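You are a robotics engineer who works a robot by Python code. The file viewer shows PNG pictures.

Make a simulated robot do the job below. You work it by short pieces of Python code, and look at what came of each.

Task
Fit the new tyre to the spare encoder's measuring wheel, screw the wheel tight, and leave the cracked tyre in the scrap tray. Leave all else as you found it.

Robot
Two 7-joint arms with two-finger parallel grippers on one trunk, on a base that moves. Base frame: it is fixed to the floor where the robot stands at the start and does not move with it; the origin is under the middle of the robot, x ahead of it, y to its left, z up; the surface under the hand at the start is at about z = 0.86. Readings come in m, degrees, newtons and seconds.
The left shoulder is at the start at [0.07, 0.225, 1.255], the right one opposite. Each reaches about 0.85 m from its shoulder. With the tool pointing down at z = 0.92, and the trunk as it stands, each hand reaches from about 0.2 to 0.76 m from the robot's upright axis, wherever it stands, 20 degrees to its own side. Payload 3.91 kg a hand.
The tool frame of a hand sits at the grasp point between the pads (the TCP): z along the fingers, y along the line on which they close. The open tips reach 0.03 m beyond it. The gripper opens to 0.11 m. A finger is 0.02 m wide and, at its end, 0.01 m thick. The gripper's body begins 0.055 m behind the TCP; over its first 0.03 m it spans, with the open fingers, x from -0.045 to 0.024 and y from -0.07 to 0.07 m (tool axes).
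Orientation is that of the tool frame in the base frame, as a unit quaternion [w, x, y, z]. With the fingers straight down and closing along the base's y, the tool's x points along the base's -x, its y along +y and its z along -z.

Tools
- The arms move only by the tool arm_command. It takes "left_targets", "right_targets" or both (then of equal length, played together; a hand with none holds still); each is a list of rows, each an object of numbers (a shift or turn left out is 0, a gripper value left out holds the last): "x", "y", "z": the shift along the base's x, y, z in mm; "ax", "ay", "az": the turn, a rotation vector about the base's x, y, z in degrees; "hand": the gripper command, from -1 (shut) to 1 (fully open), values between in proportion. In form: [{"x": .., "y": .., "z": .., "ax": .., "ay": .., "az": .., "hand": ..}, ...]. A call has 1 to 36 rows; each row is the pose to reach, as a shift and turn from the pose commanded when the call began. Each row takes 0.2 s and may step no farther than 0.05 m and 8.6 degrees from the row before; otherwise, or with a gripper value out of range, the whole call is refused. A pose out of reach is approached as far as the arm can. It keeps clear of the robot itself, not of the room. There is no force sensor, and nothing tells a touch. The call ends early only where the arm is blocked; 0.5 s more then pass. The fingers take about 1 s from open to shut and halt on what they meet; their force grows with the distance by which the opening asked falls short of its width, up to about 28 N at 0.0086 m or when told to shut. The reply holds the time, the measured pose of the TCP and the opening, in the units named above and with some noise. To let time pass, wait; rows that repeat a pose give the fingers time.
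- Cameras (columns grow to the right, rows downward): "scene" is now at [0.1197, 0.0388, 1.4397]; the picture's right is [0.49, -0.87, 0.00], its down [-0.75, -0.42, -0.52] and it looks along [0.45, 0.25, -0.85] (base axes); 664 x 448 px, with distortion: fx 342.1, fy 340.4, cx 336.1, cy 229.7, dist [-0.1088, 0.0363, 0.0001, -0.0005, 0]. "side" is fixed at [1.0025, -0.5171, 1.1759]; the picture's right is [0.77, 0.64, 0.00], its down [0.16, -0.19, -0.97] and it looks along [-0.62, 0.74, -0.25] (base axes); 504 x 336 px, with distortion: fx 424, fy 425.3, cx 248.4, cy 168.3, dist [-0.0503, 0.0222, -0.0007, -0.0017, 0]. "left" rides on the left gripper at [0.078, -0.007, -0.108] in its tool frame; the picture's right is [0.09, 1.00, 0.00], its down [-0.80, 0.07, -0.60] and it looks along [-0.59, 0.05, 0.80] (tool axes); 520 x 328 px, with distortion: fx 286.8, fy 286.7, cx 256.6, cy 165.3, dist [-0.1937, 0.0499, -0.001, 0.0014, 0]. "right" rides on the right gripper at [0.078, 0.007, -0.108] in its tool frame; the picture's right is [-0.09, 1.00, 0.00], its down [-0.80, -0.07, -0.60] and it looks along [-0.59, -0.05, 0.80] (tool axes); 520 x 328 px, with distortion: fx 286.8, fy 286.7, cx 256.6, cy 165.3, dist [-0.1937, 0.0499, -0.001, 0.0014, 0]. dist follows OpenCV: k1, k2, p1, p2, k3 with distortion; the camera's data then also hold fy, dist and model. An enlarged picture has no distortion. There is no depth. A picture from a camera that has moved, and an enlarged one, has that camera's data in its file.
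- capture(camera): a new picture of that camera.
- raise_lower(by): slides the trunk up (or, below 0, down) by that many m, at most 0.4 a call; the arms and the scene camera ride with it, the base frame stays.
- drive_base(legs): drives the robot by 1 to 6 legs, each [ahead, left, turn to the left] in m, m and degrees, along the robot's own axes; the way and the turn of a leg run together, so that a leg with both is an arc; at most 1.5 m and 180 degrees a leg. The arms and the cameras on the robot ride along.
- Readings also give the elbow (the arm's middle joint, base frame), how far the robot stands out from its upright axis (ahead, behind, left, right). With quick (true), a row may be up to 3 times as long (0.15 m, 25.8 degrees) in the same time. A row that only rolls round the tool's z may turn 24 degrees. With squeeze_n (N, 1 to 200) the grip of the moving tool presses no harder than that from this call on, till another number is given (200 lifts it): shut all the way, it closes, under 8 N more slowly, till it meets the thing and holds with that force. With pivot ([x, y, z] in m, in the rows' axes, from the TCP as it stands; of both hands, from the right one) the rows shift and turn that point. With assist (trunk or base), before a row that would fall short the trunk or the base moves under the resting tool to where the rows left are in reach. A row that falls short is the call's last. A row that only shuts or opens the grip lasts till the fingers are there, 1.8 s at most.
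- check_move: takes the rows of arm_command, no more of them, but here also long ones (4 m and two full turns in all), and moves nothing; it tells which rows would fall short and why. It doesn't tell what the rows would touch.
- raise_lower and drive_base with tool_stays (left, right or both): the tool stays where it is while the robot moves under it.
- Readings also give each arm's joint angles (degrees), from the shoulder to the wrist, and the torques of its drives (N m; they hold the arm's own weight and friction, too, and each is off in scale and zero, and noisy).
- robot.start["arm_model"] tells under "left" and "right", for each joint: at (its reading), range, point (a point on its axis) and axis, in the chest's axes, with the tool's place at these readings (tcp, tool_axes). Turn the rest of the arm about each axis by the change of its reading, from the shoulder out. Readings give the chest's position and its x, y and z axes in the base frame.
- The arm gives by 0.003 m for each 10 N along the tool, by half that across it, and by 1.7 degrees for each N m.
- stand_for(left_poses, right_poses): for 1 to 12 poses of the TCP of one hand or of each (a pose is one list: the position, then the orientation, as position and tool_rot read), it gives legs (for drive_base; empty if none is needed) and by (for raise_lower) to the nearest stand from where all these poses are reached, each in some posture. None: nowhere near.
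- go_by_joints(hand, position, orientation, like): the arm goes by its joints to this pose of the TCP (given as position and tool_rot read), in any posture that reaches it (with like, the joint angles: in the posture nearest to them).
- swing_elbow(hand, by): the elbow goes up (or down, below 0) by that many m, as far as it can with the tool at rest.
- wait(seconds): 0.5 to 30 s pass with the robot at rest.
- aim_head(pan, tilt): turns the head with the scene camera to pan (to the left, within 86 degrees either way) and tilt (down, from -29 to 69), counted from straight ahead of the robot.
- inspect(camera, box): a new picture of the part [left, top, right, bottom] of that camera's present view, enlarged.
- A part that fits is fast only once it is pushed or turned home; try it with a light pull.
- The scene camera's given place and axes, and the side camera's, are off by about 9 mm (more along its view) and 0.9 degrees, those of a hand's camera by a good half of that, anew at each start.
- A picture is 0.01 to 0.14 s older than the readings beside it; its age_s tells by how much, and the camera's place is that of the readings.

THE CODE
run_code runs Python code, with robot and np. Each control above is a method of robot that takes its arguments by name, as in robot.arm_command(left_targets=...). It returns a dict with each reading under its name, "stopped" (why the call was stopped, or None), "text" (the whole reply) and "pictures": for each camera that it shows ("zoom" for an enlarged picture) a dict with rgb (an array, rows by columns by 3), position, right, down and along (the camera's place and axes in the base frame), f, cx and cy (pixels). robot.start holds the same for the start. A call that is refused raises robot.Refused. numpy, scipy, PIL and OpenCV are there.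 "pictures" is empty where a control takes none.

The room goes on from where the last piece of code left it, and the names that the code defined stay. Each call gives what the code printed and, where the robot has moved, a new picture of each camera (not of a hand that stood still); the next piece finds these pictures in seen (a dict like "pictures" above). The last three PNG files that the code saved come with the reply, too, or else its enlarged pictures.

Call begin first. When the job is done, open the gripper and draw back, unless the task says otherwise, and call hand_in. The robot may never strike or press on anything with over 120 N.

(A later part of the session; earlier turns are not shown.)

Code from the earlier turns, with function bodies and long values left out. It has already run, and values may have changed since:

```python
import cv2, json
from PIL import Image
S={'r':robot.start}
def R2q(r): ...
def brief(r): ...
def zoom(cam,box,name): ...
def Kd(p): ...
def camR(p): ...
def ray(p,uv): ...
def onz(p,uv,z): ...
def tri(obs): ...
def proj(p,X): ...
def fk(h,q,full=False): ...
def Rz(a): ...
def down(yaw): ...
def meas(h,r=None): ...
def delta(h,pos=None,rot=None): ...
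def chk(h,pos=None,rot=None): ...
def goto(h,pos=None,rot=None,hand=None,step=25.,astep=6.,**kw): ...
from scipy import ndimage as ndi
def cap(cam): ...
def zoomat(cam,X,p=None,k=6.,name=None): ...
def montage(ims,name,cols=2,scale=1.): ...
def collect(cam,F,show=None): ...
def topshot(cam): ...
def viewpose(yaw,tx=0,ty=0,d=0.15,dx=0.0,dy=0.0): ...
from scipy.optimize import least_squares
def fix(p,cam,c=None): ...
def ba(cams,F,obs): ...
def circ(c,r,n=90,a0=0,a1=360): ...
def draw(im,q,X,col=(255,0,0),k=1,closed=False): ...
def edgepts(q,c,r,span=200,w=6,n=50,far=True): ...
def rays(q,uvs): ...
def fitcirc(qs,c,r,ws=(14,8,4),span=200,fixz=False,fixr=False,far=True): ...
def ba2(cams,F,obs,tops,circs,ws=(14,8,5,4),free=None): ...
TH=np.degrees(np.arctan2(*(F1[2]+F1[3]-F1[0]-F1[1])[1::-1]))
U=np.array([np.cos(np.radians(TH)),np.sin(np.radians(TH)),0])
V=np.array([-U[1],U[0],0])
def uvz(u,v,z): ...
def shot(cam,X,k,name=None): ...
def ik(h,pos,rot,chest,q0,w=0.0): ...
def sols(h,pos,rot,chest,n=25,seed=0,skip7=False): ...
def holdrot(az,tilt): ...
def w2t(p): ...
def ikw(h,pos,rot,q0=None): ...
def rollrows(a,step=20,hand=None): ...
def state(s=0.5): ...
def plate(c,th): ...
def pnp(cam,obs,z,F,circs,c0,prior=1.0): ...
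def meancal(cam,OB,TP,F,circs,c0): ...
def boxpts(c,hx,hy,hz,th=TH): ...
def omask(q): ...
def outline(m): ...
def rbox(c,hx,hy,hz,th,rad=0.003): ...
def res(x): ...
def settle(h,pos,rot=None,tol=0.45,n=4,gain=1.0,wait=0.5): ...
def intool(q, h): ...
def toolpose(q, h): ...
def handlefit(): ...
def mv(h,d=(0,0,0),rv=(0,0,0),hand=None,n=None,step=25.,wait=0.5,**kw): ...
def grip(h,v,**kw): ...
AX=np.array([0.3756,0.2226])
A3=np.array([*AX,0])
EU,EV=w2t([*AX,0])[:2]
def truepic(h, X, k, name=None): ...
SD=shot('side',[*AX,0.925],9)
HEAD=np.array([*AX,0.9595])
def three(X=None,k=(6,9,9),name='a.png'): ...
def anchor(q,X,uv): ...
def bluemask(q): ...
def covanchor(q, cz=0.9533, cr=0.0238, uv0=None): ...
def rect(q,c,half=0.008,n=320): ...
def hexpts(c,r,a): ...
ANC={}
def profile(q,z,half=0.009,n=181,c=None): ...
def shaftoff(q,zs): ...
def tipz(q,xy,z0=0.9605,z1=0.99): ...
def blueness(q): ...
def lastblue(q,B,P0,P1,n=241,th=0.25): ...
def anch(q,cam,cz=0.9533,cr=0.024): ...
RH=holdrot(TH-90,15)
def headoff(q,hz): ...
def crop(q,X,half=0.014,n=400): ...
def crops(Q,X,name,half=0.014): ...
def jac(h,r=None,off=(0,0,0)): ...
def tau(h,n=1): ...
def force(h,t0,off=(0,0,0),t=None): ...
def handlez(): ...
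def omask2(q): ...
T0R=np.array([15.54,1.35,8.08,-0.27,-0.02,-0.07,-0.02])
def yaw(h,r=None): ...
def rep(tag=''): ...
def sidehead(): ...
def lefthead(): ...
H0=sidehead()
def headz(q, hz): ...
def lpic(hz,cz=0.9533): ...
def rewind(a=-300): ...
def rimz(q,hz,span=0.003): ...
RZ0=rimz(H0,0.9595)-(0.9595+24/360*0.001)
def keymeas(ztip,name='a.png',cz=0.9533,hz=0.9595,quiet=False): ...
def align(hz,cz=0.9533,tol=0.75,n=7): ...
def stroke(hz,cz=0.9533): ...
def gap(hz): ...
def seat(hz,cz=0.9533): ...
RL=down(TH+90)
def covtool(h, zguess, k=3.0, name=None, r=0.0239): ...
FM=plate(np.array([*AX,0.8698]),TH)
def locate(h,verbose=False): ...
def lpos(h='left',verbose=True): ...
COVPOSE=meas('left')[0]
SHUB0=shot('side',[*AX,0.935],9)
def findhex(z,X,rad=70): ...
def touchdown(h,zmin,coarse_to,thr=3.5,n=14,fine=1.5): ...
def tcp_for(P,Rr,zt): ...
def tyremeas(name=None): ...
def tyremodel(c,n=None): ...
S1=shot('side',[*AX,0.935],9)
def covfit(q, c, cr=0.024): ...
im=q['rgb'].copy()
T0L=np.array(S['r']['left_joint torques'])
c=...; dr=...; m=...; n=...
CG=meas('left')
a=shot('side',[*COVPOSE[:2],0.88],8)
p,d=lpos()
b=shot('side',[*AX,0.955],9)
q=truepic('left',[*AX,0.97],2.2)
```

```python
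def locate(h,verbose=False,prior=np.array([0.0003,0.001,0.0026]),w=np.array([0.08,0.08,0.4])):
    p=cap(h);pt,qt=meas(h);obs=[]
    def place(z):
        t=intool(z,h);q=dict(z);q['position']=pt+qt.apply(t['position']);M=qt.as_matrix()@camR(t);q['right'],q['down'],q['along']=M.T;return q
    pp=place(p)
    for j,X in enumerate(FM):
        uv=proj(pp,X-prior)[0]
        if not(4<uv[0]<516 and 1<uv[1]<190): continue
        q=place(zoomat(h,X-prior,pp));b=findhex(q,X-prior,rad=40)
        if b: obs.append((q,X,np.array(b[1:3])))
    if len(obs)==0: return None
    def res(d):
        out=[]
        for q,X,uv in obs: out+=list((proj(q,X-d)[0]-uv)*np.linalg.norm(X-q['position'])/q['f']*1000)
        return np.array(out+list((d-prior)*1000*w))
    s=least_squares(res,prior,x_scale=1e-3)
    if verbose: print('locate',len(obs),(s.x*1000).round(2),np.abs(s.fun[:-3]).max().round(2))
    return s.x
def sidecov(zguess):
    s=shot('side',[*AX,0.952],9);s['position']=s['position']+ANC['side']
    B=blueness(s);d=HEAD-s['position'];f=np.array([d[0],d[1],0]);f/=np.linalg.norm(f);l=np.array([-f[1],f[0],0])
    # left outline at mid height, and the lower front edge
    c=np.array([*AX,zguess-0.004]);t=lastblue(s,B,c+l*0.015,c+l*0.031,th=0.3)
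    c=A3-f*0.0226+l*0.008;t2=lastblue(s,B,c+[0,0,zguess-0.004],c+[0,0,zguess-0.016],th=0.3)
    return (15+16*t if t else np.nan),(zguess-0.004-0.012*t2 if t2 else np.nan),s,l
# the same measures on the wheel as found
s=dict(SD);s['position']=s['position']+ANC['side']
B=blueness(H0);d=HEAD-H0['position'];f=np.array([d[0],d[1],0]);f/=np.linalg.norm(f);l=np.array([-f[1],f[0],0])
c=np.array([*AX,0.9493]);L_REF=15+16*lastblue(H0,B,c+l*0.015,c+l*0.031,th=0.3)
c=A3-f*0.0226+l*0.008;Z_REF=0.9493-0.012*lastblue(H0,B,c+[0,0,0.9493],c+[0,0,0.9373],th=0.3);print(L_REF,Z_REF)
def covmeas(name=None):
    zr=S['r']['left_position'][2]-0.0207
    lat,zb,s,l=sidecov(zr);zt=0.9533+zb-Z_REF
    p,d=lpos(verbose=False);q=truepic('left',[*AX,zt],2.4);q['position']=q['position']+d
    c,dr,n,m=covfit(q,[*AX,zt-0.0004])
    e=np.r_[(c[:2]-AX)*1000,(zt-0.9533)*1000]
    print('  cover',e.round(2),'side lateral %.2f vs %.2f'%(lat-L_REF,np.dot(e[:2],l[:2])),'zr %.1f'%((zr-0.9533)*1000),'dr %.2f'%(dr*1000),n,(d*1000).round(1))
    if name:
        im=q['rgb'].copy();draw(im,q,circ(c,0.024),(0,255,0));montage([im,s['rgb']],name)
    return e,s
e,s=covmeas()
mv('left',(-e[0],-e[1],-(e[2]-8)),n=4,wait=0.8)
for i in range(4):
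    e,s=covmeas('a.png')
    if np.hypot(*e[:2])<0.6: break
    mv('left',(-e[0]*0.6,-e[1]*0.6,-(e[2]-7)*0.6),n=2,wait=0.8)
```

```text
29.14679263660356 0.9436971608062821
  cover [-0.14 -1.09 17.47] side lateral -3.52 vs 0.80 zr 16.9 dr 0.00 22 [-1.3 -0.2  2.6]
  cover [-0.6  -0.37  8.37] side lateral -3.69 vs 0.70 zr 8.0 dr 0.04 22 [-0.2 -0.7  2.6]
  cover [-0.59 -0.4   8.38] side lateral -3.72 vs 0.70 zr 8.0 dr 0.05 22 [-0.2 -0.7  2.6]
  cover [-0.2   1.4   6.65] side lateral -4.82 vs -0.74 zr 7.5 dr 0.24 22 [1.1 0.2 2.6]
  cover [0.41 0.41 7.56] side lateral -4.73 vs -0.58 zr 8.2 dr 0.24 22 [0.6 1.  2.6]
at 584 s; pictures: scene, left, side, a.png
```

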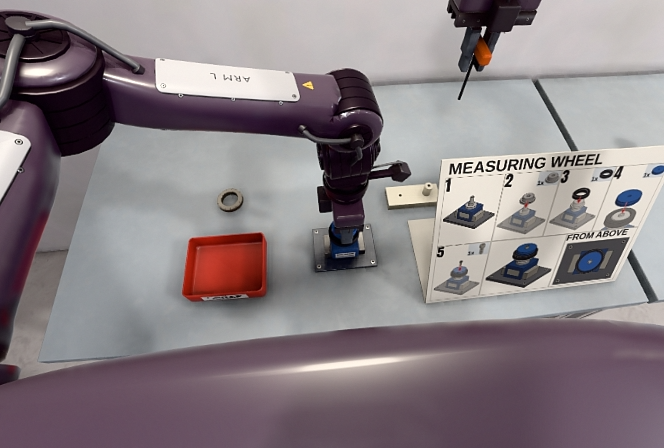

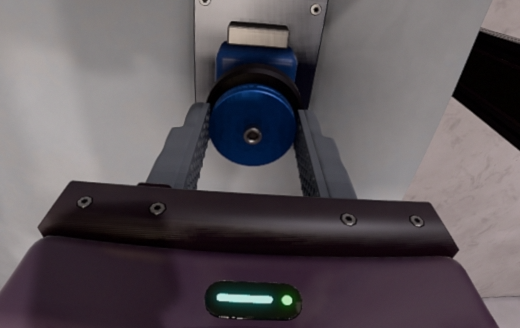

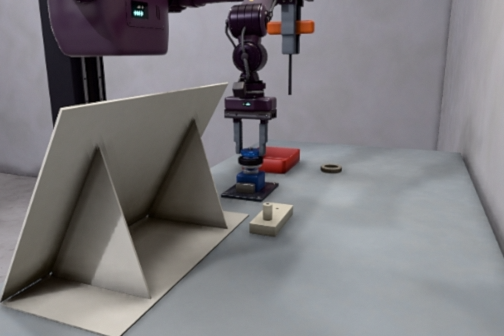

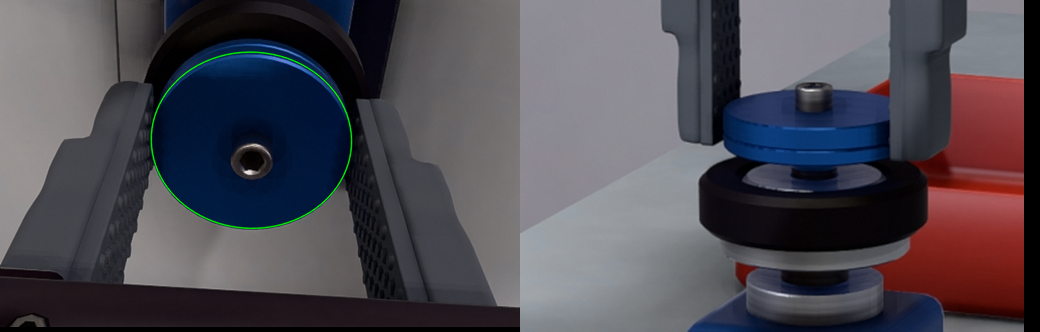

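```python
T0L=tau('left',1);ims=[]
for i in range(8):
    dz=-2.5 if e[2]>4.5 else -1.5
    mv('left',(-e[0]*0.5,-e[1]*0.5,dz),n=3,wait=0.7)
    e,s=covmeas();F=force('left',T0L);print(F.round(1));ims.append(s['rgb'])
    if F[2]>5: break
montage(ims,'a.png',cols=3)
```

```text
cover [-0.68  2.75 -0.47] side lateral -4.69 vs -1.23 zr 4.6 dr 1.01 22 [-0.3 -0.2  2.6]
[ 0.1 -0.1 -0.2]
  cover [-0.07 -0.75  0.12] side lateral -3.45 vs 0.53 zr 2.1 dr 0.76 22 [ 0.1 -0.3  2.6]
[ 0.2  1.4 -0.1]
  cover [ 0.35 -0.43  0.29] side lateral -3.80 vs 0.00 zr 1.6 dr 0.39 22 [ 1.  -0.5  2.6]
[-0.7  0.7  2.1]
  cover [ 0.46 -1.34 -0.48] side lateral -4.07 vs 0.50 zr 0.9 dr 1.26 22 [-1.3  0.3  2.3]
[-0.9  0.9  1.3]
  cover [ 0.38 -0.72 -0.47] side lateral -4.08 vs 0.17 zr 0.5 dr 0.76 22 [-1.3  0.3  2.3]
[-1.3  0.9  7.2]
at 592 s; pictures: scene, left, side, a.png
```

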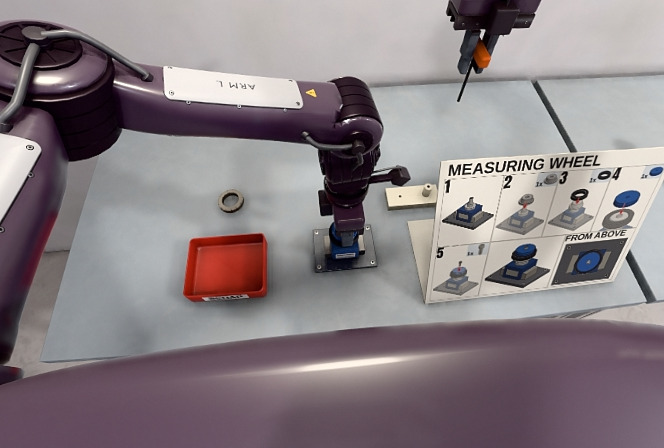

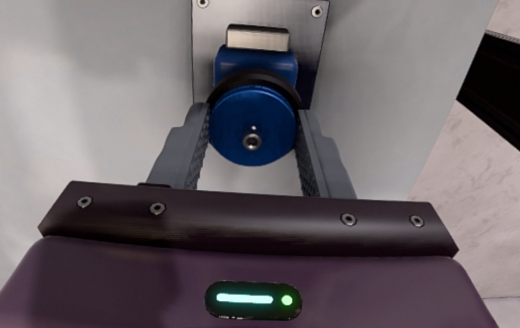

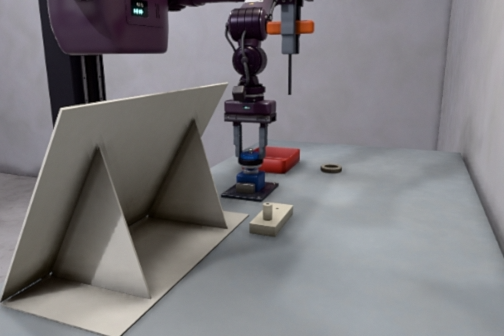

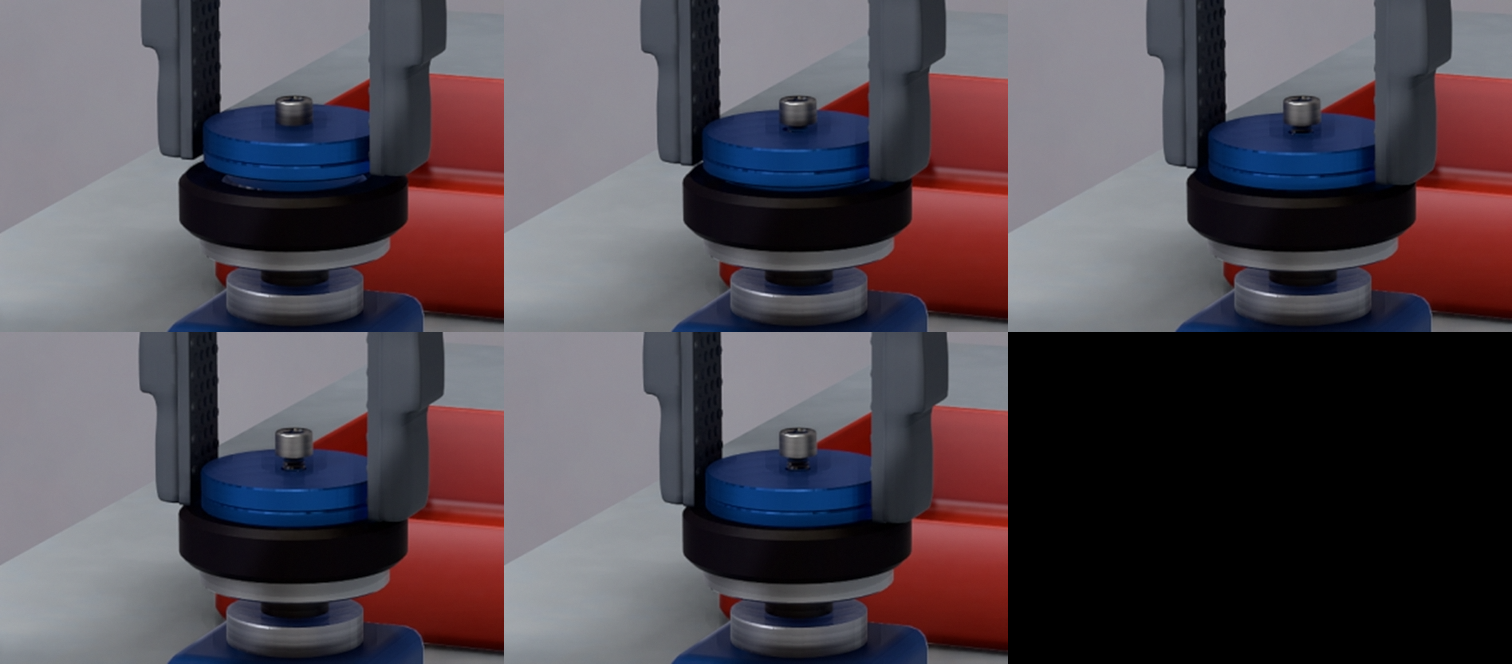

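```python
mv('left',(0,0,1.5),n=1,wait=0.6)
print(grip('left',0.0),grip('left',0.65))
mv('left',(0,0,60),n=6,wait=0.8)
S2=sidehead();print('head z',rimz(S2,0.9635)-RZ0)
p,d=lpos();q=truepic('left',[*AX,0.955],4);q['position']=q['position']+d
c,dr,n,m=covfit(q,[*AX,0.9529]);print((c[:2]-AX)*1000,dr,n,m)
SDa=dict(SD);SDa['position']=SD['position']+ANC['side']
montage([crop(SDa,HEAD-[0,0,0.012],0.034,600),crop(S2,HEAD-[0,0,0.012],0.034,600)],'a.png')
montage([q['rgb'],rect(q,[*AX,0.9635])],'b.png');SOCK=q
```

```text
0.055 0.0909
head z 0.9636666666666667
locate 2 [-0.51 -0.32  2.49] 0.05
[ 0.1541 -0.0272] 0.0005852300126454394 22 0.0729255739407576
at 598 s; pictures: scene, left, side, a.png, b.png
```

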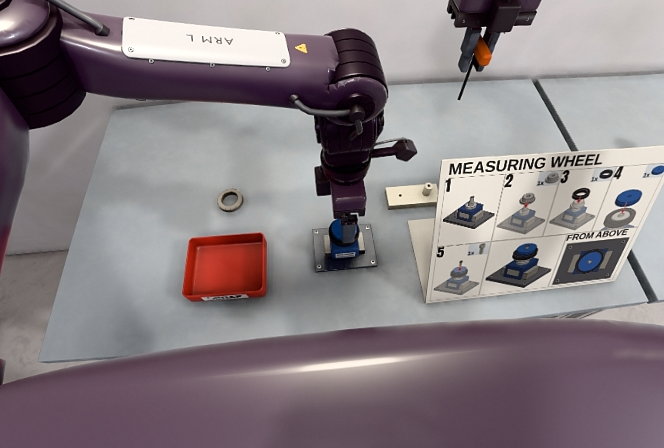

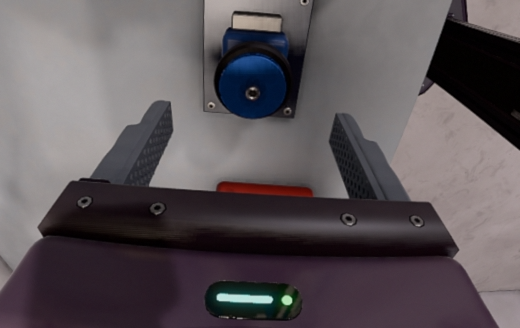

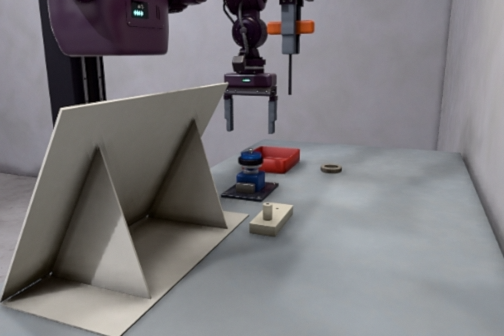

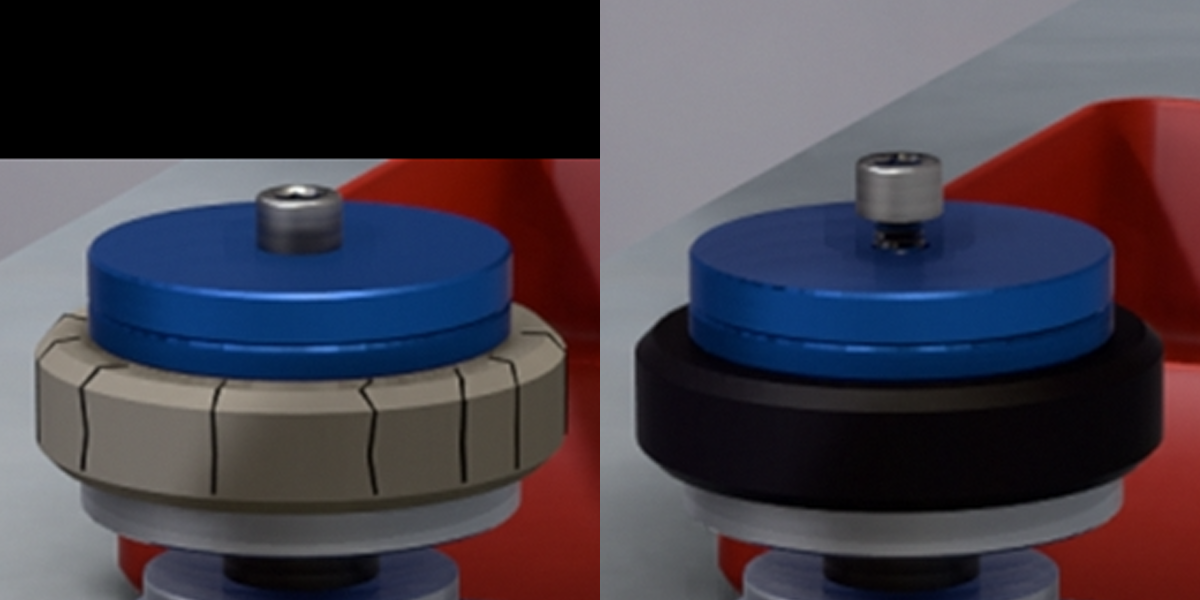

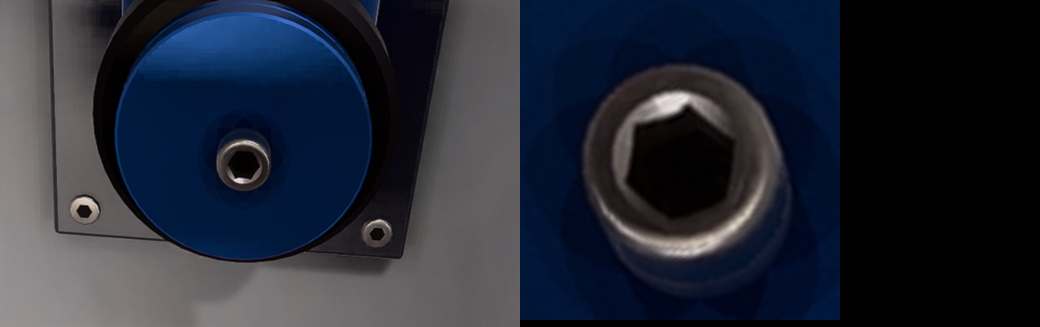

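```python
print(S['r']['chest position'])
goto('left',uvz(EU,EV+0.05,1.05),RL,step=20)
r=robot.raise_lower(by=1.392-S['r']['chest position'][2]);S['r']=r
goto('left',uvz(EU,EV+0.075,1.03),RH,astep=6)
goto('left',uvz(EU,EV+0.065,0.960),RH,hand=0.65,step=12);state(0.5)
goto('left',[*AX,0.9372],RH,step=8);state(1.0);brief(S['r'])
q=truepic('left',[*AX,0.945],2.0);qa=anch(q,'left');dd=(qa['position']-q['position']);print(dd*1000,w2t(meas('left')[0]+dd-[*AX,0])*1000)
montage([q['rgb'],shot('side',[*AX,0.94],5)['rgb']],'a.png')
```

```text
[-0.0364, 0.1211, 1.3583]
t 610.1 stopped None
left [0.3738, 0.2242, 0.9371] [0.351, 0.647, -0.458, 0.498] 0.0909 [50.9, 31.3, -106.4, 75.0, 4.6, 36.2, -133.8]
right [0.595, 0.0668, 1.2406] [0.002, 0.985, 0.17, 0.001] 0.0154 [126.6, 28.2, -135.8, 75.9, -72.5, 36.6, -49.5]
[-1.0778  1.2271 -1.7488] [ -1.7467   3.6364 935.3512]
at 610 s; pictures: scene, right, left, side, a.png
```

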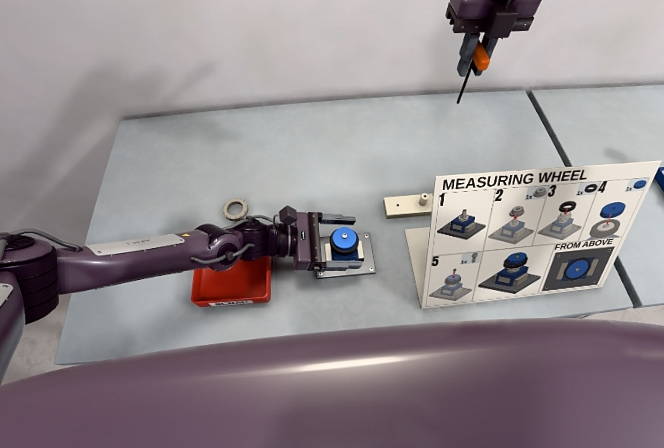

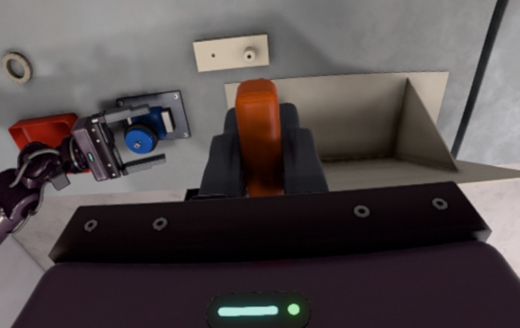

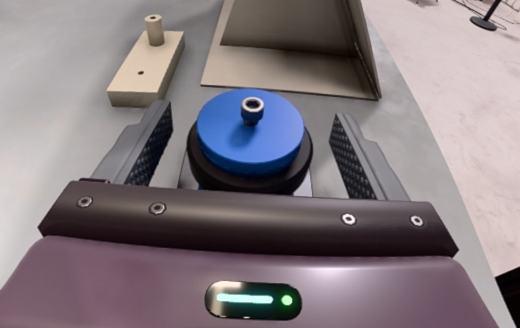

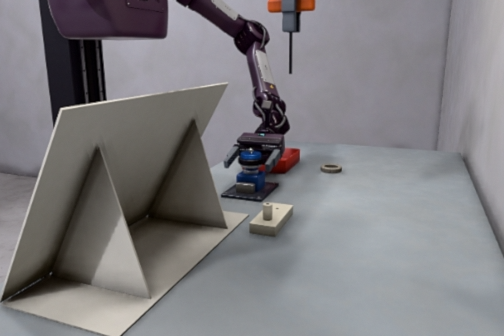

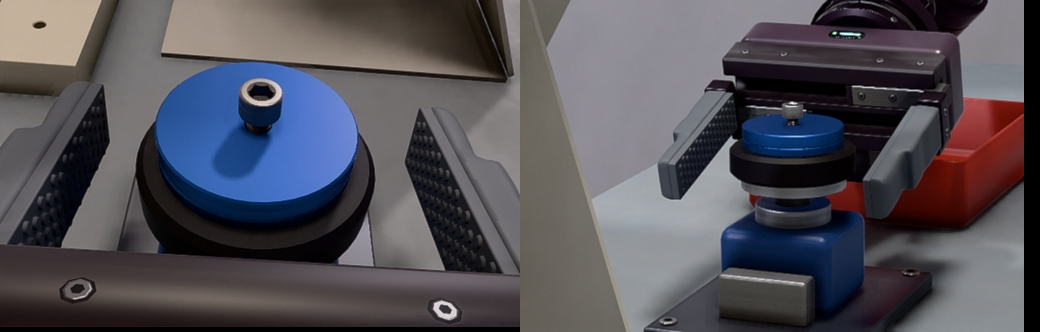

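```python
mv('left',1.5*U-2.2*V+np.array([0,0,1.0]),n=2,wait=0.7)
T0L=np.array(S['r']['left_joint torques'])
print(grip('left',0.25),grip('left',-1),force('left',T0L).round(1))
goto('right',uvz(0.50,0.03,1.20),down(TH+240),astep=8)
pos=np.array([*AX,1.11]);print(chk('right',pos,down(TH+330)))
goto('right',pos,down(TH+330),astep=8);state(0.5)
hz=rimz(sidehead(),0.9635)-RZ0;print(hz)
goto('right',[*AX,hz+0.0947+0.010],down(TH+330.5),step=8);state(1.0);brief(S['r'])
e,Q=keymeas(hz+0.009,'a.png',hz=hz);print(e,yaw('right'))
```

```text
0.0691 0.0585 [ 0.1 -0.2 -0.6]
every row is in reach
0.9636166666666667
t 623.0 stopped None
left [0.3758, 0.2217, 0.9357] [0.353, 0.647, -0.456, 0.498] 0.0585 [50.8, 30.8, -106.1, 74.5, 4.5, 36.4, -133.4]
right [0.3771, 0.2234, 1.0664] [0.002, 0.081, 0.997, 0.0] 0.0154 [117.0, 7.4, -134.9, 105.8, -44.4, 15.5, -147.0]
  left key 2.55 +-0.02 (w 5.3, s 2.37) head 0.32 (w 9.6)
  scene key 0.75 +-0.03 (w 5.1, s 1.16) head -0.30 (w 9.9)
[1.9002 1.4538 8.0833] -9.28948018453348
at 623 s; pictures: scene, right, left, side, a.png
```

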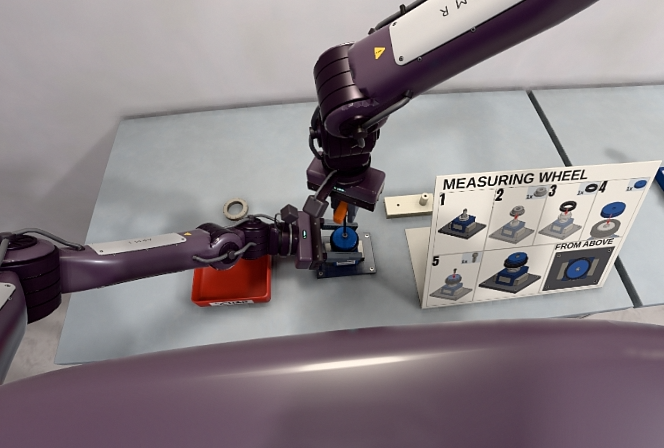

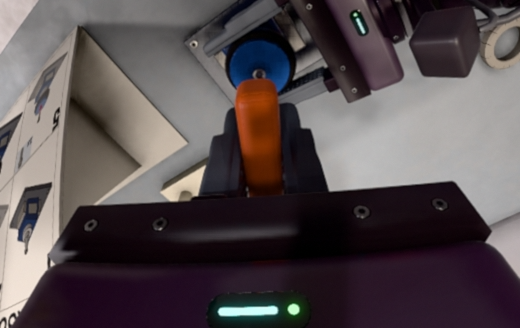

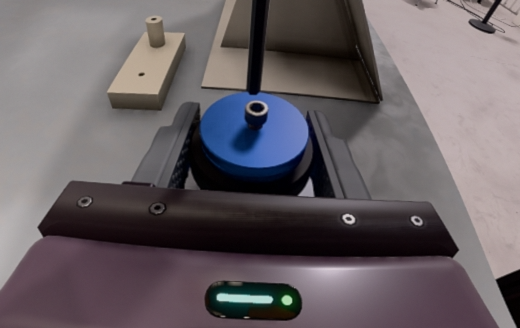

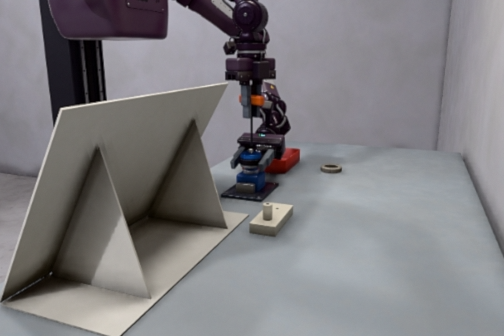

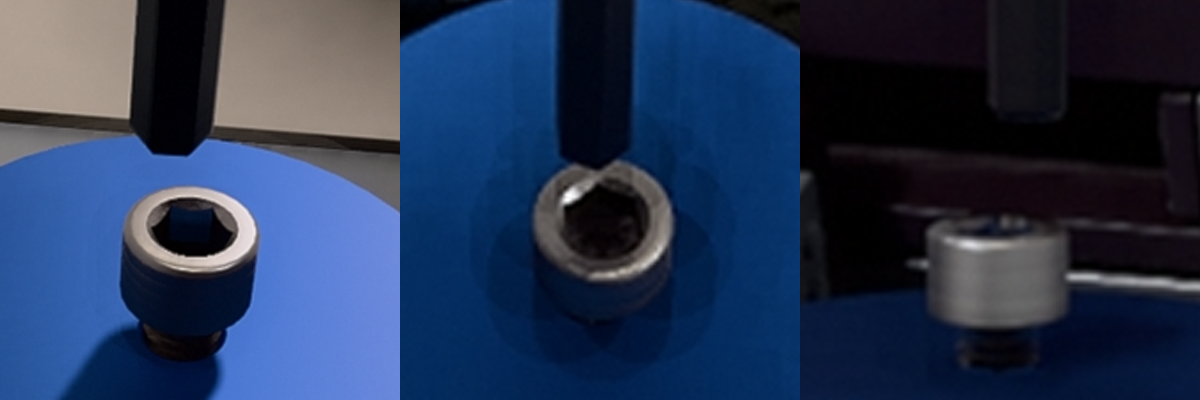

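```python
def stroke_in(hz,steps=5):
    if not seat(hz): return None
    for i in range(steps):
        mv('right',(0,0,-0.84/steps),rv=(0,0,-303/steps),n=int(np.ceil(303/steps/8.4)));r=S['r']
        print('   yaw %.1f tq7 %.2f w %.4f z %.4f head %.4f'%(yaw('right'),r['right_joint torques'][6],r['right_gripper_width'],r['right_position'][2],rimz(sidehead(),hz-0.0004)-RZ0),force('right',T0R,(0,0,0.095)).round(1))
        if abs(r['right_joint torques'][6]+0.02)>0.15 or r['right_gripper_width']>0.0162: print('torque up');return None
    mv('right',(0,0,0.5),rv=(0,0,3),n=1,wait=0)
    mv('right',(0,0,8),n=4)
    h=rimz(sidehead(),hz-0.0004)-RZ0
    print('head z %.4f (change %.2f)'%(h,(h-hz)*1000))
    return h
h=stroke_in(hz)
e,Q=keymeas(hz+0.003,'b.png',hz=h or hz);print(e)
```

```text
shaft unclear left
  shaft unclear scene
unclear [13.5998 23.4173  8.0833]
  left key 2.50 +-0.02 (w 5.4, s 2.49) head 0.31 (w 9.6)
  shaft unclear scene
  scene key 20.00 +-0.89 (w 4.9, s 0.94) head -0.29 (w 9.9)
[-3.63   19.9624  8.0833]
at 623 s; pictures: a.png, b.png
```

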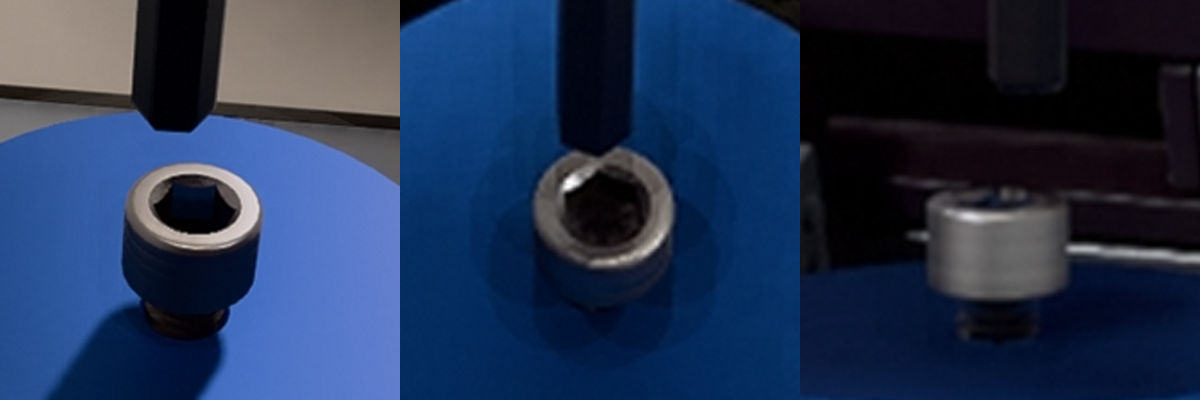

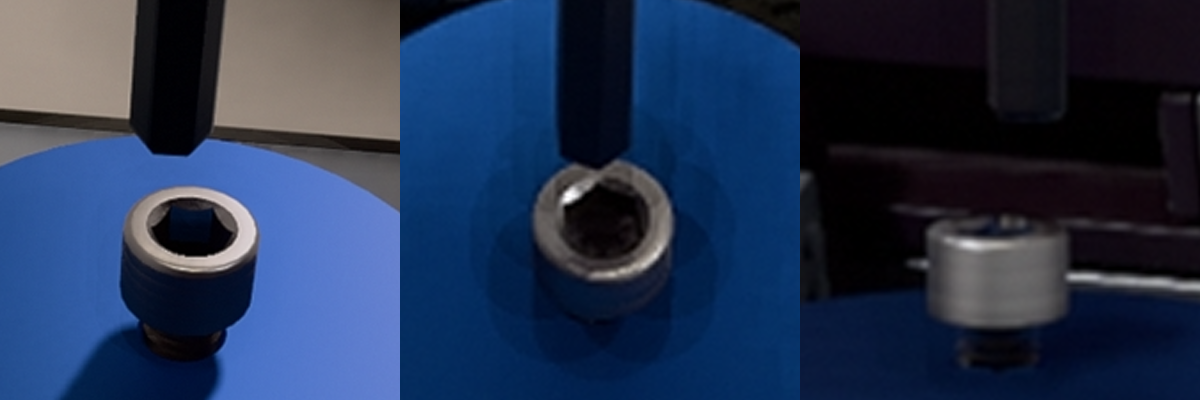

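```python
_keymeas=keymeas
def keymeas(ztip,name='a.png',cz=0.9533,hz=0.9595,quiet=False):
    return _keymeas(max(hz+0.001,S['r']['right_position'][2]-0.0947),name,cz,hz,quiet)
h=stroke_in(hz)
e,Q=keymeas(hz+0.003,'b.png',hz=h or hz);print(e)
```

```text
try 0 3 e [-0.3   0.27  2.18] -> [-0.11  0.23 -1.32] F [ 0.6 -0.2 -0.4]
  seated depth 3.3 F [ 2.7 -0.9  1.7]
   yaw -70.2 tq7 -0.09 w 0.0154 z 1.0550 head 0.9634 [0.4 1.5 3.9]
   yaw -130.8 tq7 -0.06 w 0.0154 z 1.0549 head 0.9632 [1.5 1.2 2.7]
   yaw 168.9 tq7 -0.04 w 0.0154 z 1.0545 head 0.9630 [2.5 1.2 1.4]
   yaw 108.1 tq7 -0.02 w 0.0154 z 1.0546 head 0.9629 [1.1 0.6 3. ]
   yaw 47.3 tq7 -0.02 w 0.0154 z 1.0544 head 0.9628 [1.8 1.  2.7]
head z 0.9628 (change -0.83)
  left key -0.75 +-0.02 (w 5.3, s 2.13) head 0.55 (w 9.5)
  scene key -0.10 +-0.05 (w 5.0, s 1.00) head 0.02 (w 10.0)
[-1.2412 -0.3694  4.4167]
at 644 s; pictures: scene, right, side, b.png
```

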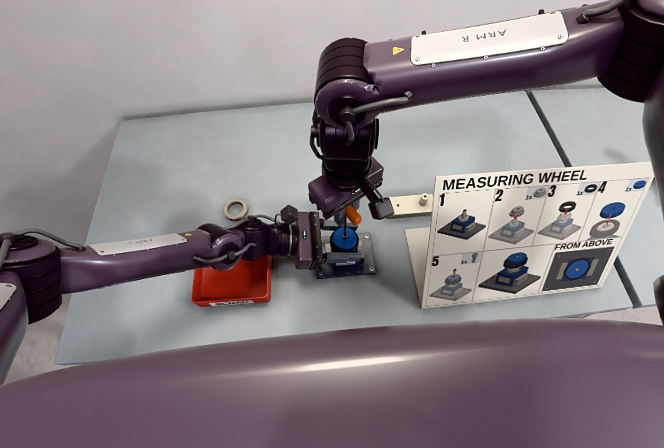

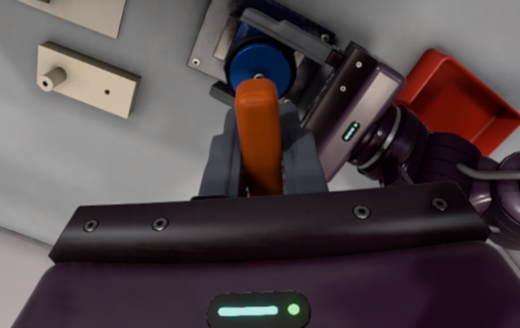

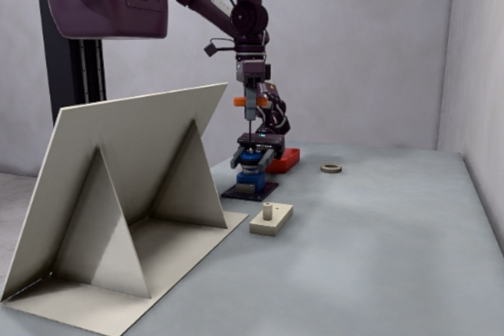

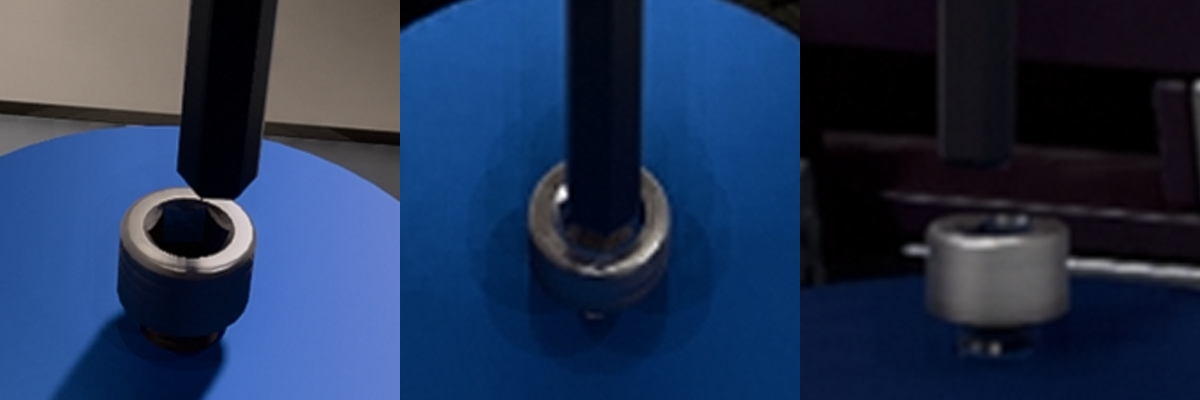

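```python
hz=h
for k in range(3):
    rewind(300)
    h=stroke_in(hz,steps=3)
    if h is None: break
    ch=h-hz;hz=h
    if ch>-0.0006: break
e,Q=keymeas(hz+0.003,'b.png',hz=hz);print(e,hz)
```

```text
try 0 2 e [-0.57 -0.22  2.32] -> [ 0.31  0.17 -2.48] F [-0.7  0.5 -0.3]
  seated depth 3.0 F [-0.7  0.1  4.4]
   yaw -110.8 tq7 -0.05 w 0.0154 z 1.0549 head 0.9625 [-1.8 -0.8  5.4]
   yaw 148.2 tq7 -0.02 w 0.0154 z 1.0546 head 0.9622 [-2.5 -0.3  2. ]
   yaw 47.3 tq7 -0.02 w 0.0154 z 1.0533 head 0.9619 [-1.2 -1.7  5. ]
head z 0.9619 (change -0.93)
  try 0 1 e [-0.3  -0.03  1.65] -> [ 0.42  0.27 -0.15] F [-0.3 -0.2  1.2]
  try 1 3 e [0.16 0.02 1.65] -> [ 0.19  0.06 -1.05] F [0.6 2.3 0.3]
  seated depth 3.4 F [-0.1  1.2  1.7]
   yaw -110.5 tq7 -0.06 w 0.0154 z 1.0539 head 0.9617 [-1.9  0.6  2.8]
   yaw 148.7 tq7 -0.05 w 0.0154 z 1.0536 head 0.9614 [-0.5  1.2  0.4]
   yaw 47.5 tq7 -0.04 w 0.0154 z 1.0516 head 0.9611 [-0.6  2.7  1.1]
head z 0.9611 (change -0.73)
  try 0 2 e [ 0.08 -0.12  0.38] -> [-0.4  -0.41 -0.62] F [-0.1  0.   0.7]
  try 1 2 e [0.12 0.45 0.58] -> [ 0.26  0.15 -1.02] F [-2.6  0.2  0.4]
  seated depth 3.4 F [-1.4  0.8  0.3]
   yaw -110.5 tq7 -0.01 w 0.0154 z 1.0534 head 0.9608 [-0.5  1.   2.7]
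   yaw 148.6 tq7 -0.08 w 0.0154 z 1.0511 head 0.9605 [-0.2  2.2  0.8]
   yaw 47.1 tq7 -0.01 w 0.0154 z 1.0508 head 0.9602 [1.3 0.9 2.1]
head z 0.9602 (change -0.93)
  left key 0.90 +-0.04 (w 5.4, s 2.36) head 0.27 (w 9.7)
  scene key 0.80 +-0.05 (w 5.0, s 0.98) head -0.04 (w 10.0)
[0.3807 0.928  5.2167] 0.9601833333333337
at 725 s; pictures: scene, side, b.png
```

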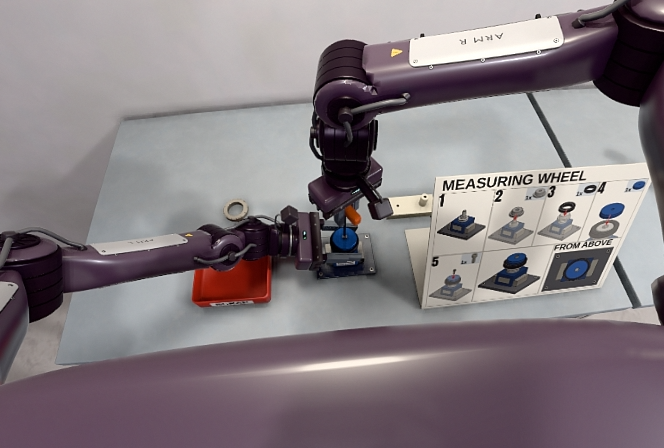

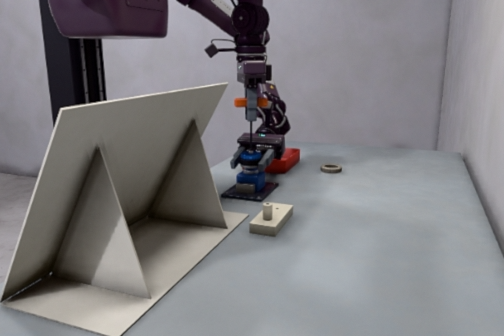

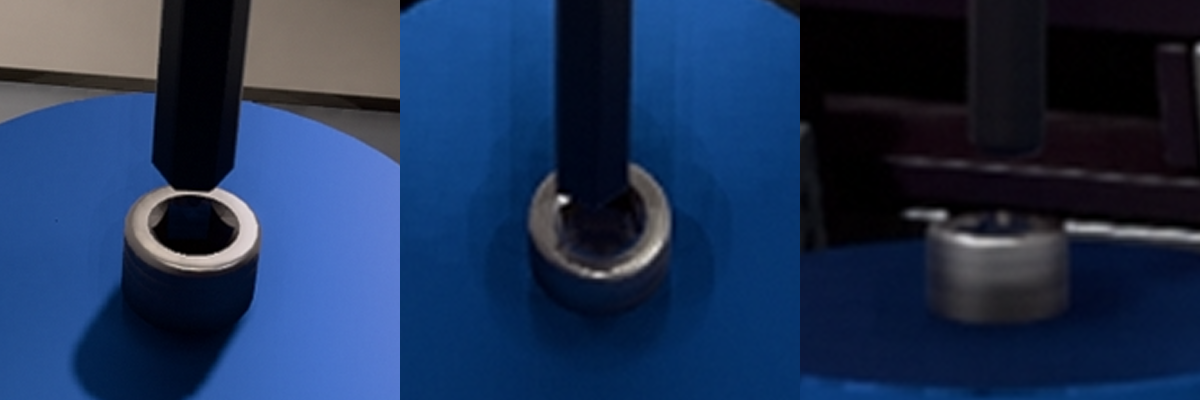

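```python
rewind(300)
ok=seat(hz);print(ok)
LOG=[]
def turnstep(a,dz=None):
    mv('right',(0,0,a/360 if dz is None else dz),rv=(0,0,a),n=max(2,int(np.ceil(abs(a)/6))));r=S['r']
    h=rimz(sidehead(),0.9598)-RZ0
    LOG.append((a,yaw('right'),r['right_joint torques'][6],r['right_gripper_width'],h))
    print('   sum %.0f yaw %.1f tq7 %.2f w %.4f/%.4f z %.4f head %.4f'%(sum(l[0] for l in LOG),yaw('right'),r['right_joint torques'][6],r['right_gripper_width'],r['left_gripper_width'],r['right_position'][2],h),force('right',T0R,(0,0,0.095)).round(1),'Ltq',r['left_joint torques'][3:],'Lyaw %.1f'%np.degrees(np.arctan2(*meas('left')[1].apply([0,0,1])[1::-1])))
    return abs(r['right_joint torques'][6]+0.02)>0.13 or r['right_gripper_width']>0.0160
if ok:
    print(yaw('right'))
    for a in [-60,-60,-40,-20]+[-10]*4+[-6]*14:
        if turnstep(a): break
e,Q=keymeas(hz+0.003,'b.png',hz=0.9596)
```

```text
try 0 1 e [ 0.47 -0.28  1.62] -> [-0.21  0.38 -0.58] F [ 2.1 -0.5  1.7]
  try 1 2 e [0.5  0.48 0.42] -> [ 0.23  0.05 -2.48] F [-0.9  0.8 -0.1]
  seated depth 3.6 F [-0.1  0.9  3.1]
True
-9.755752004868404
   sum -60 yaw -69.2 tq7 -0.03 w 0.0154/0.0583 z 1.0520 head 0.9601 [0.3 1.2 3.1] Ltq [3.96, 1.43, 0.59, 0.19] Lyaw -70.6
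   sum -120 yaw -129.6 tq7 -0.02 w 0.0154/0.0583 z 1.0521 head 0.9599 [-0.6  0.5  5.1] Ltq [3.79, 1.41, 0.67, 0.17] Lyaw -70.4
   sum -160 yaw -169.4 tq7 -0.01 w 0.0154/0.0583 z 1.0520 head 0.9598 [1.6 1.2 2. ] Ltq [3.93, 1.43, 0.63, 0.19] Lyaw -70.5
   sum -180 yaw 170.8 tq7 -0.05 w 0.0154/0.0583 z 1.0513 head 0.9598 [-0.5  1.7  2. ] Ltq [3.75, 1.51, 0.6, 0.18] Lyaw -70.5
   sum -190 yaw 160.5 tq7 -0.03 w 0.0154/0.0583 z 1.0513 head 0.9597 [-0.1  2.1  1. ] Ltq [3.79, 1.46, 0.7, 0.15] Lyaw -70.4
   sum -200 yaw 150.5 tq7 -0.08 w 0.0154/0.0583 z 1.0513 head 0.9597 [-1.1  1.6  1.8] Ltq [4.1, 1.4, 0.71, 0.19] Lyaw -70.4
   sum -210 yaw 140.5 tq7 -0.05 w 0.0154/0.0583 z 1.0513 head 0.9597 [-1.5  1.8  1.4] Ltq [3.96, 1.54, 0.74, 0.18] Lyaw -70.5
   sum -220 yaw 130.5 tq7 -0.04 w 0.0154/0.0583 z 1.0512 head 0.9596 [0.  0.8 1.5] Ltq [4.16, 1.58, 0.68, 0.17] Lyaw -70.5
   sum -226 yaw 124.5 tq7 -0.07 w 0.0154/0.0583 z 1.0512 head 0.9596 [ 0.3 -0.6  2.3] Ltq [4.42, 1.53, 0.72, 0.19] Lyaw -70.4
   sum -232 yaw 118.6 tq7 -0.01 w 0.0154/0.0583 z 1.0512 head 0.9596 [0.8 0.9 1.8] Ltq [3.96, 1.47, 0.67, 0.19] Lyaw -70.5
   sum -238 yaw 112.4 tq7 -0.04 w 0.0154/0.0583 z 1.0512 head 0.9596 [ 0.8 -0.8  2.4] Ltq [4.53, 1.39, 0.72, 0.2] Lyaw -70.5
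   sum -244 yaw 106.6 tq7 0.04 w 0.0154/0.0583 z 1.0512 head 0.9595 [0.3 0.3 4.3] Ltq [4.63, 1.47, 0.65, 0.16] Lyaw -70.5
   sum -250 yaw 100.6 tq7 0.04 w 0.0154/0.0583 z 1.0512 head 0.9595 [0.  0.2 6.3] Ltq [4.2, 1.68, 0.8, 0.2] Lyaw -70.5
   sum -256 yaw 94.5 tq7 0.04 w 0.0154/0.0583 z 1.0512 head 0.9595 [1.  0.7 4.3] Ltq [4.16, 1.67, 0.74, 0.2] Lyaw -70.5
   sum -262 yaw 88.5 tq7 0.04 w 0.0154/0.0583 z 1.0516 head 0.9595 [-0.2  0.9  2.7] Ltq [3.86, 1.5, 1.01, 0.2] Lyaw -70.5
   sum -268 yaw 82.7 tq7 0.01 w 0.0154/0.0583 z 1.0504 head 0.9595 [0.8 0.7 3.3] Ltq [4.31, 1.42, 0.5, 0.28] Lyaw -70.5
   sum -274 yaw 76.8 tq7 -0.01 w 0.0154/0.0583 z 1.0504 head 0.9595 [0.9 0.7 2.9] Ltq [4.27, 1.48, 0.7, 0.21] Lyaw -70.2
   sum -280 yaw 70.5 tq7 0.02 w 0.0154/0.0583 z 1.0503 head 0.9595 [1.3 0.6 5.1] Ltq [4.34, 1.53, 0.88, 0.2] Lyaw -70.5
   sum -286 yaw 64.6 tq7 0.01 w 0.0154/0.0583 z 1.0503 head 0.9595 [0.  0.1 6.6] Ltq [4.61, 1.43, 0.83, 0.26] Lyaw -70.6
   sum -292 yaw 58.6 tq7 0.05 w 0.0154/0.0583 z 1.0503 head 0.9595 [0.4 0.6 4.4] Ltq [4.01, 1.57, 0.85, 0.22] Lyaw -70.5
   sum -298 yaw 52.8 tq7 0.13 w 0.0154/0.0583 z 1.0503 head 0.9595 [0.7 0.4 4.4] Ltq [4.15, 1.53, 0.86, 0.22] Lyaw -70.5
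  left key 0.60 +-0.03 (w 5.4, s 2.63) head 0.46 (w 9.7)
  scene key -0.05 +-0.05 (w 5.2, s 0.76) head -0.17 (w 9.9)
at 772 s; pictures: scene, right, side, b.png
```

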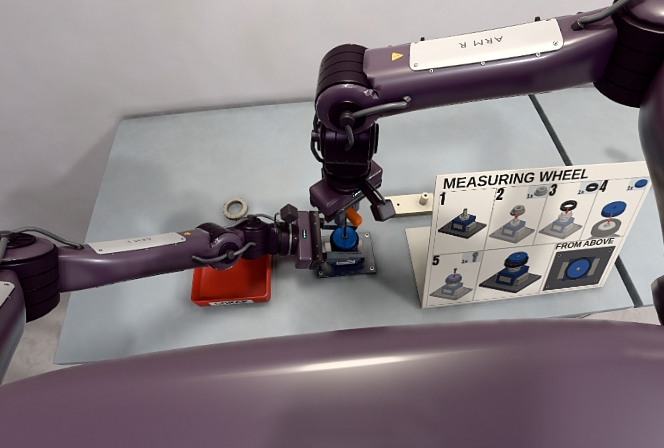

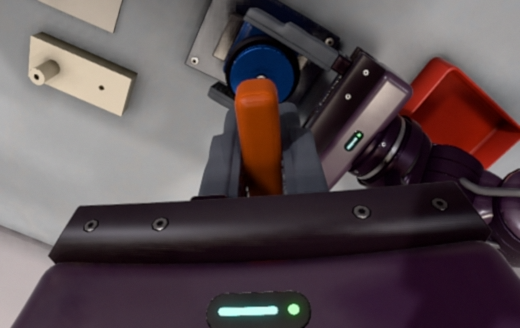

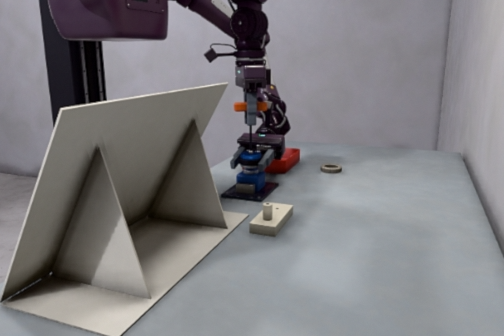

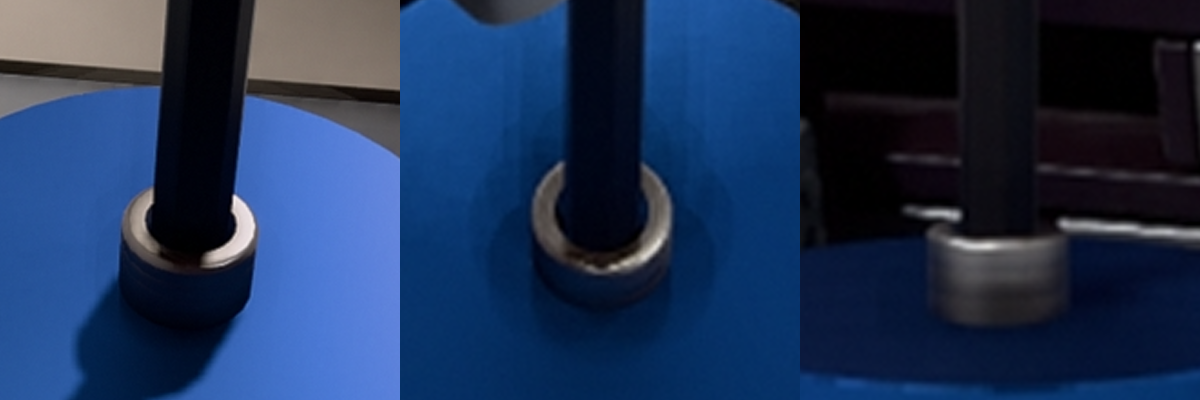

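```python
def handleang():
    q=intool(zoomat('right',meas('right')[0]+[0,0,0.0],None,2.0),'right')
    h=cv2.cvtColor(q['rgb'],cv2.COLOR_RGB2HSV); m=((h[...,0]<18)|(h[...,0]>175))&(h[...,1]>130)&(h[...,2]>50)
    m=ndi.binary_opening(m,iterations=2);lab,n=ndi.label(m);m=lab==(np.argmax(ndi.sum(m,lab,range(1,n+1)))+1)
    ys,xs=np.nonzero(m);k=ys<ys.min()+50
    P=onz(q,(xs[k].mean(),ys[k].mean()),-0.02);return np.degrees(np.arctan2(P[1],P[0]))
print(handleang(),S['r']['right_joint angles'],[state()['right_joint torques'][6] for i in range(3)])
for i in range(8):
    turnstep(-2,0);t=np.mean([state()['right_joint torques'][6] for i in range(2)]);print('      tq %.2f handle %.2f'%(t,handleang()))
    if t>0.38 or S['r']['right_gripper_width']>0.0165: break
e,Q=keymeas(hz+0.003,'b.png',hz=0.9595)
```

```text
0.5508712081927734 [93.5, 20.0, -109.2, 101.1, -71.5, -0.6, 137.4] [0.07, 0.05, 0.05]
   sum -300 yaw 50.7 tq7 0.10 w 0.0154/0.0583 z 1.0503 head 0.9595 [-0.3  0.9  4.4] Ltq [4.15, 1.73, 0.78, 0.22] Lyaw -70.6
      tq 0.04 handle 0.55
   sum -302 yaw 48.7 tq7 0.07 w 0.0154/0.0583 z 1.0503 head 0.9595 [-0.2  0.4  4.2] Ltq [4.38, 1.69, 0.8, 0.23] Lyaw -70.7
      tq 0.07 handle 0.54
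   sum -304 yaw 46.8 tq7 0.12 w 0.0154/0.0583 z 1.0503 head 0.9595 [1.3 0.8 4.1] Ltq [4.18, 1.63, 0.78, 0.23] Lyaw -70.7
      tq 0.08 handle 0.57
   sum -306 yaw 44.8 tq7 0.05 w 0.0154/0.0583 z 1.0503 head 0.9595 [1.1 0.4 4. ] Ltq [4.44, 1.66, 0.59, 0.18] Lyaw -70.7
      tq 0.06 handle 0.56
   sum -308 yaw 42.7 tq7 0.07 w 0.0154/0.0583 z 1.0503 head 0.9595 [0.5 1.  3.8] Ltq [4.33, 1.62, 0.72, 0.2] Lyaw -70.6
      tq 0.14 handle 0.54
   sum -310 yaw 40.7 tq7 0.08 w 0.0154/0.0583 z 1.0503 head 0.9595 [-0.1  1.1 -0.6] Ltq [3.58, 1.81, 0.83, 0.22] Lyaw -70.6
      tq 0.08 handle 0.54
   sum -312 yaw 38.8 tq7 0.12 w 0.0154/0.0583 z 1.0503 head 0.9595 [-0.5  1.6 -1.1] Ltq [3.91, 1.52, 0.57, 0.24] Lyaw -70.6
      tq 0.08 handle 0.54
   sum -314 yaw 36.8 tq7 0.07 w 0.0154/0.0583 z 1.0503 head 0.9595 [-0.1 -0.5  1.7] Ltq [4.37, 1.55, 0.58, 0.23] Lyaw -70.7
      tq 0.11 handle 0.49
  left key 0.80 +-0.04 (w 5.3, s 2.37) head 0.64 (w 9.7)
  scene key 0.00 +-0.04 (w 5.0, s 1.13) head -0.22 (w 10.0)
at 791 s; pictures: scene, right, side, b.png
```

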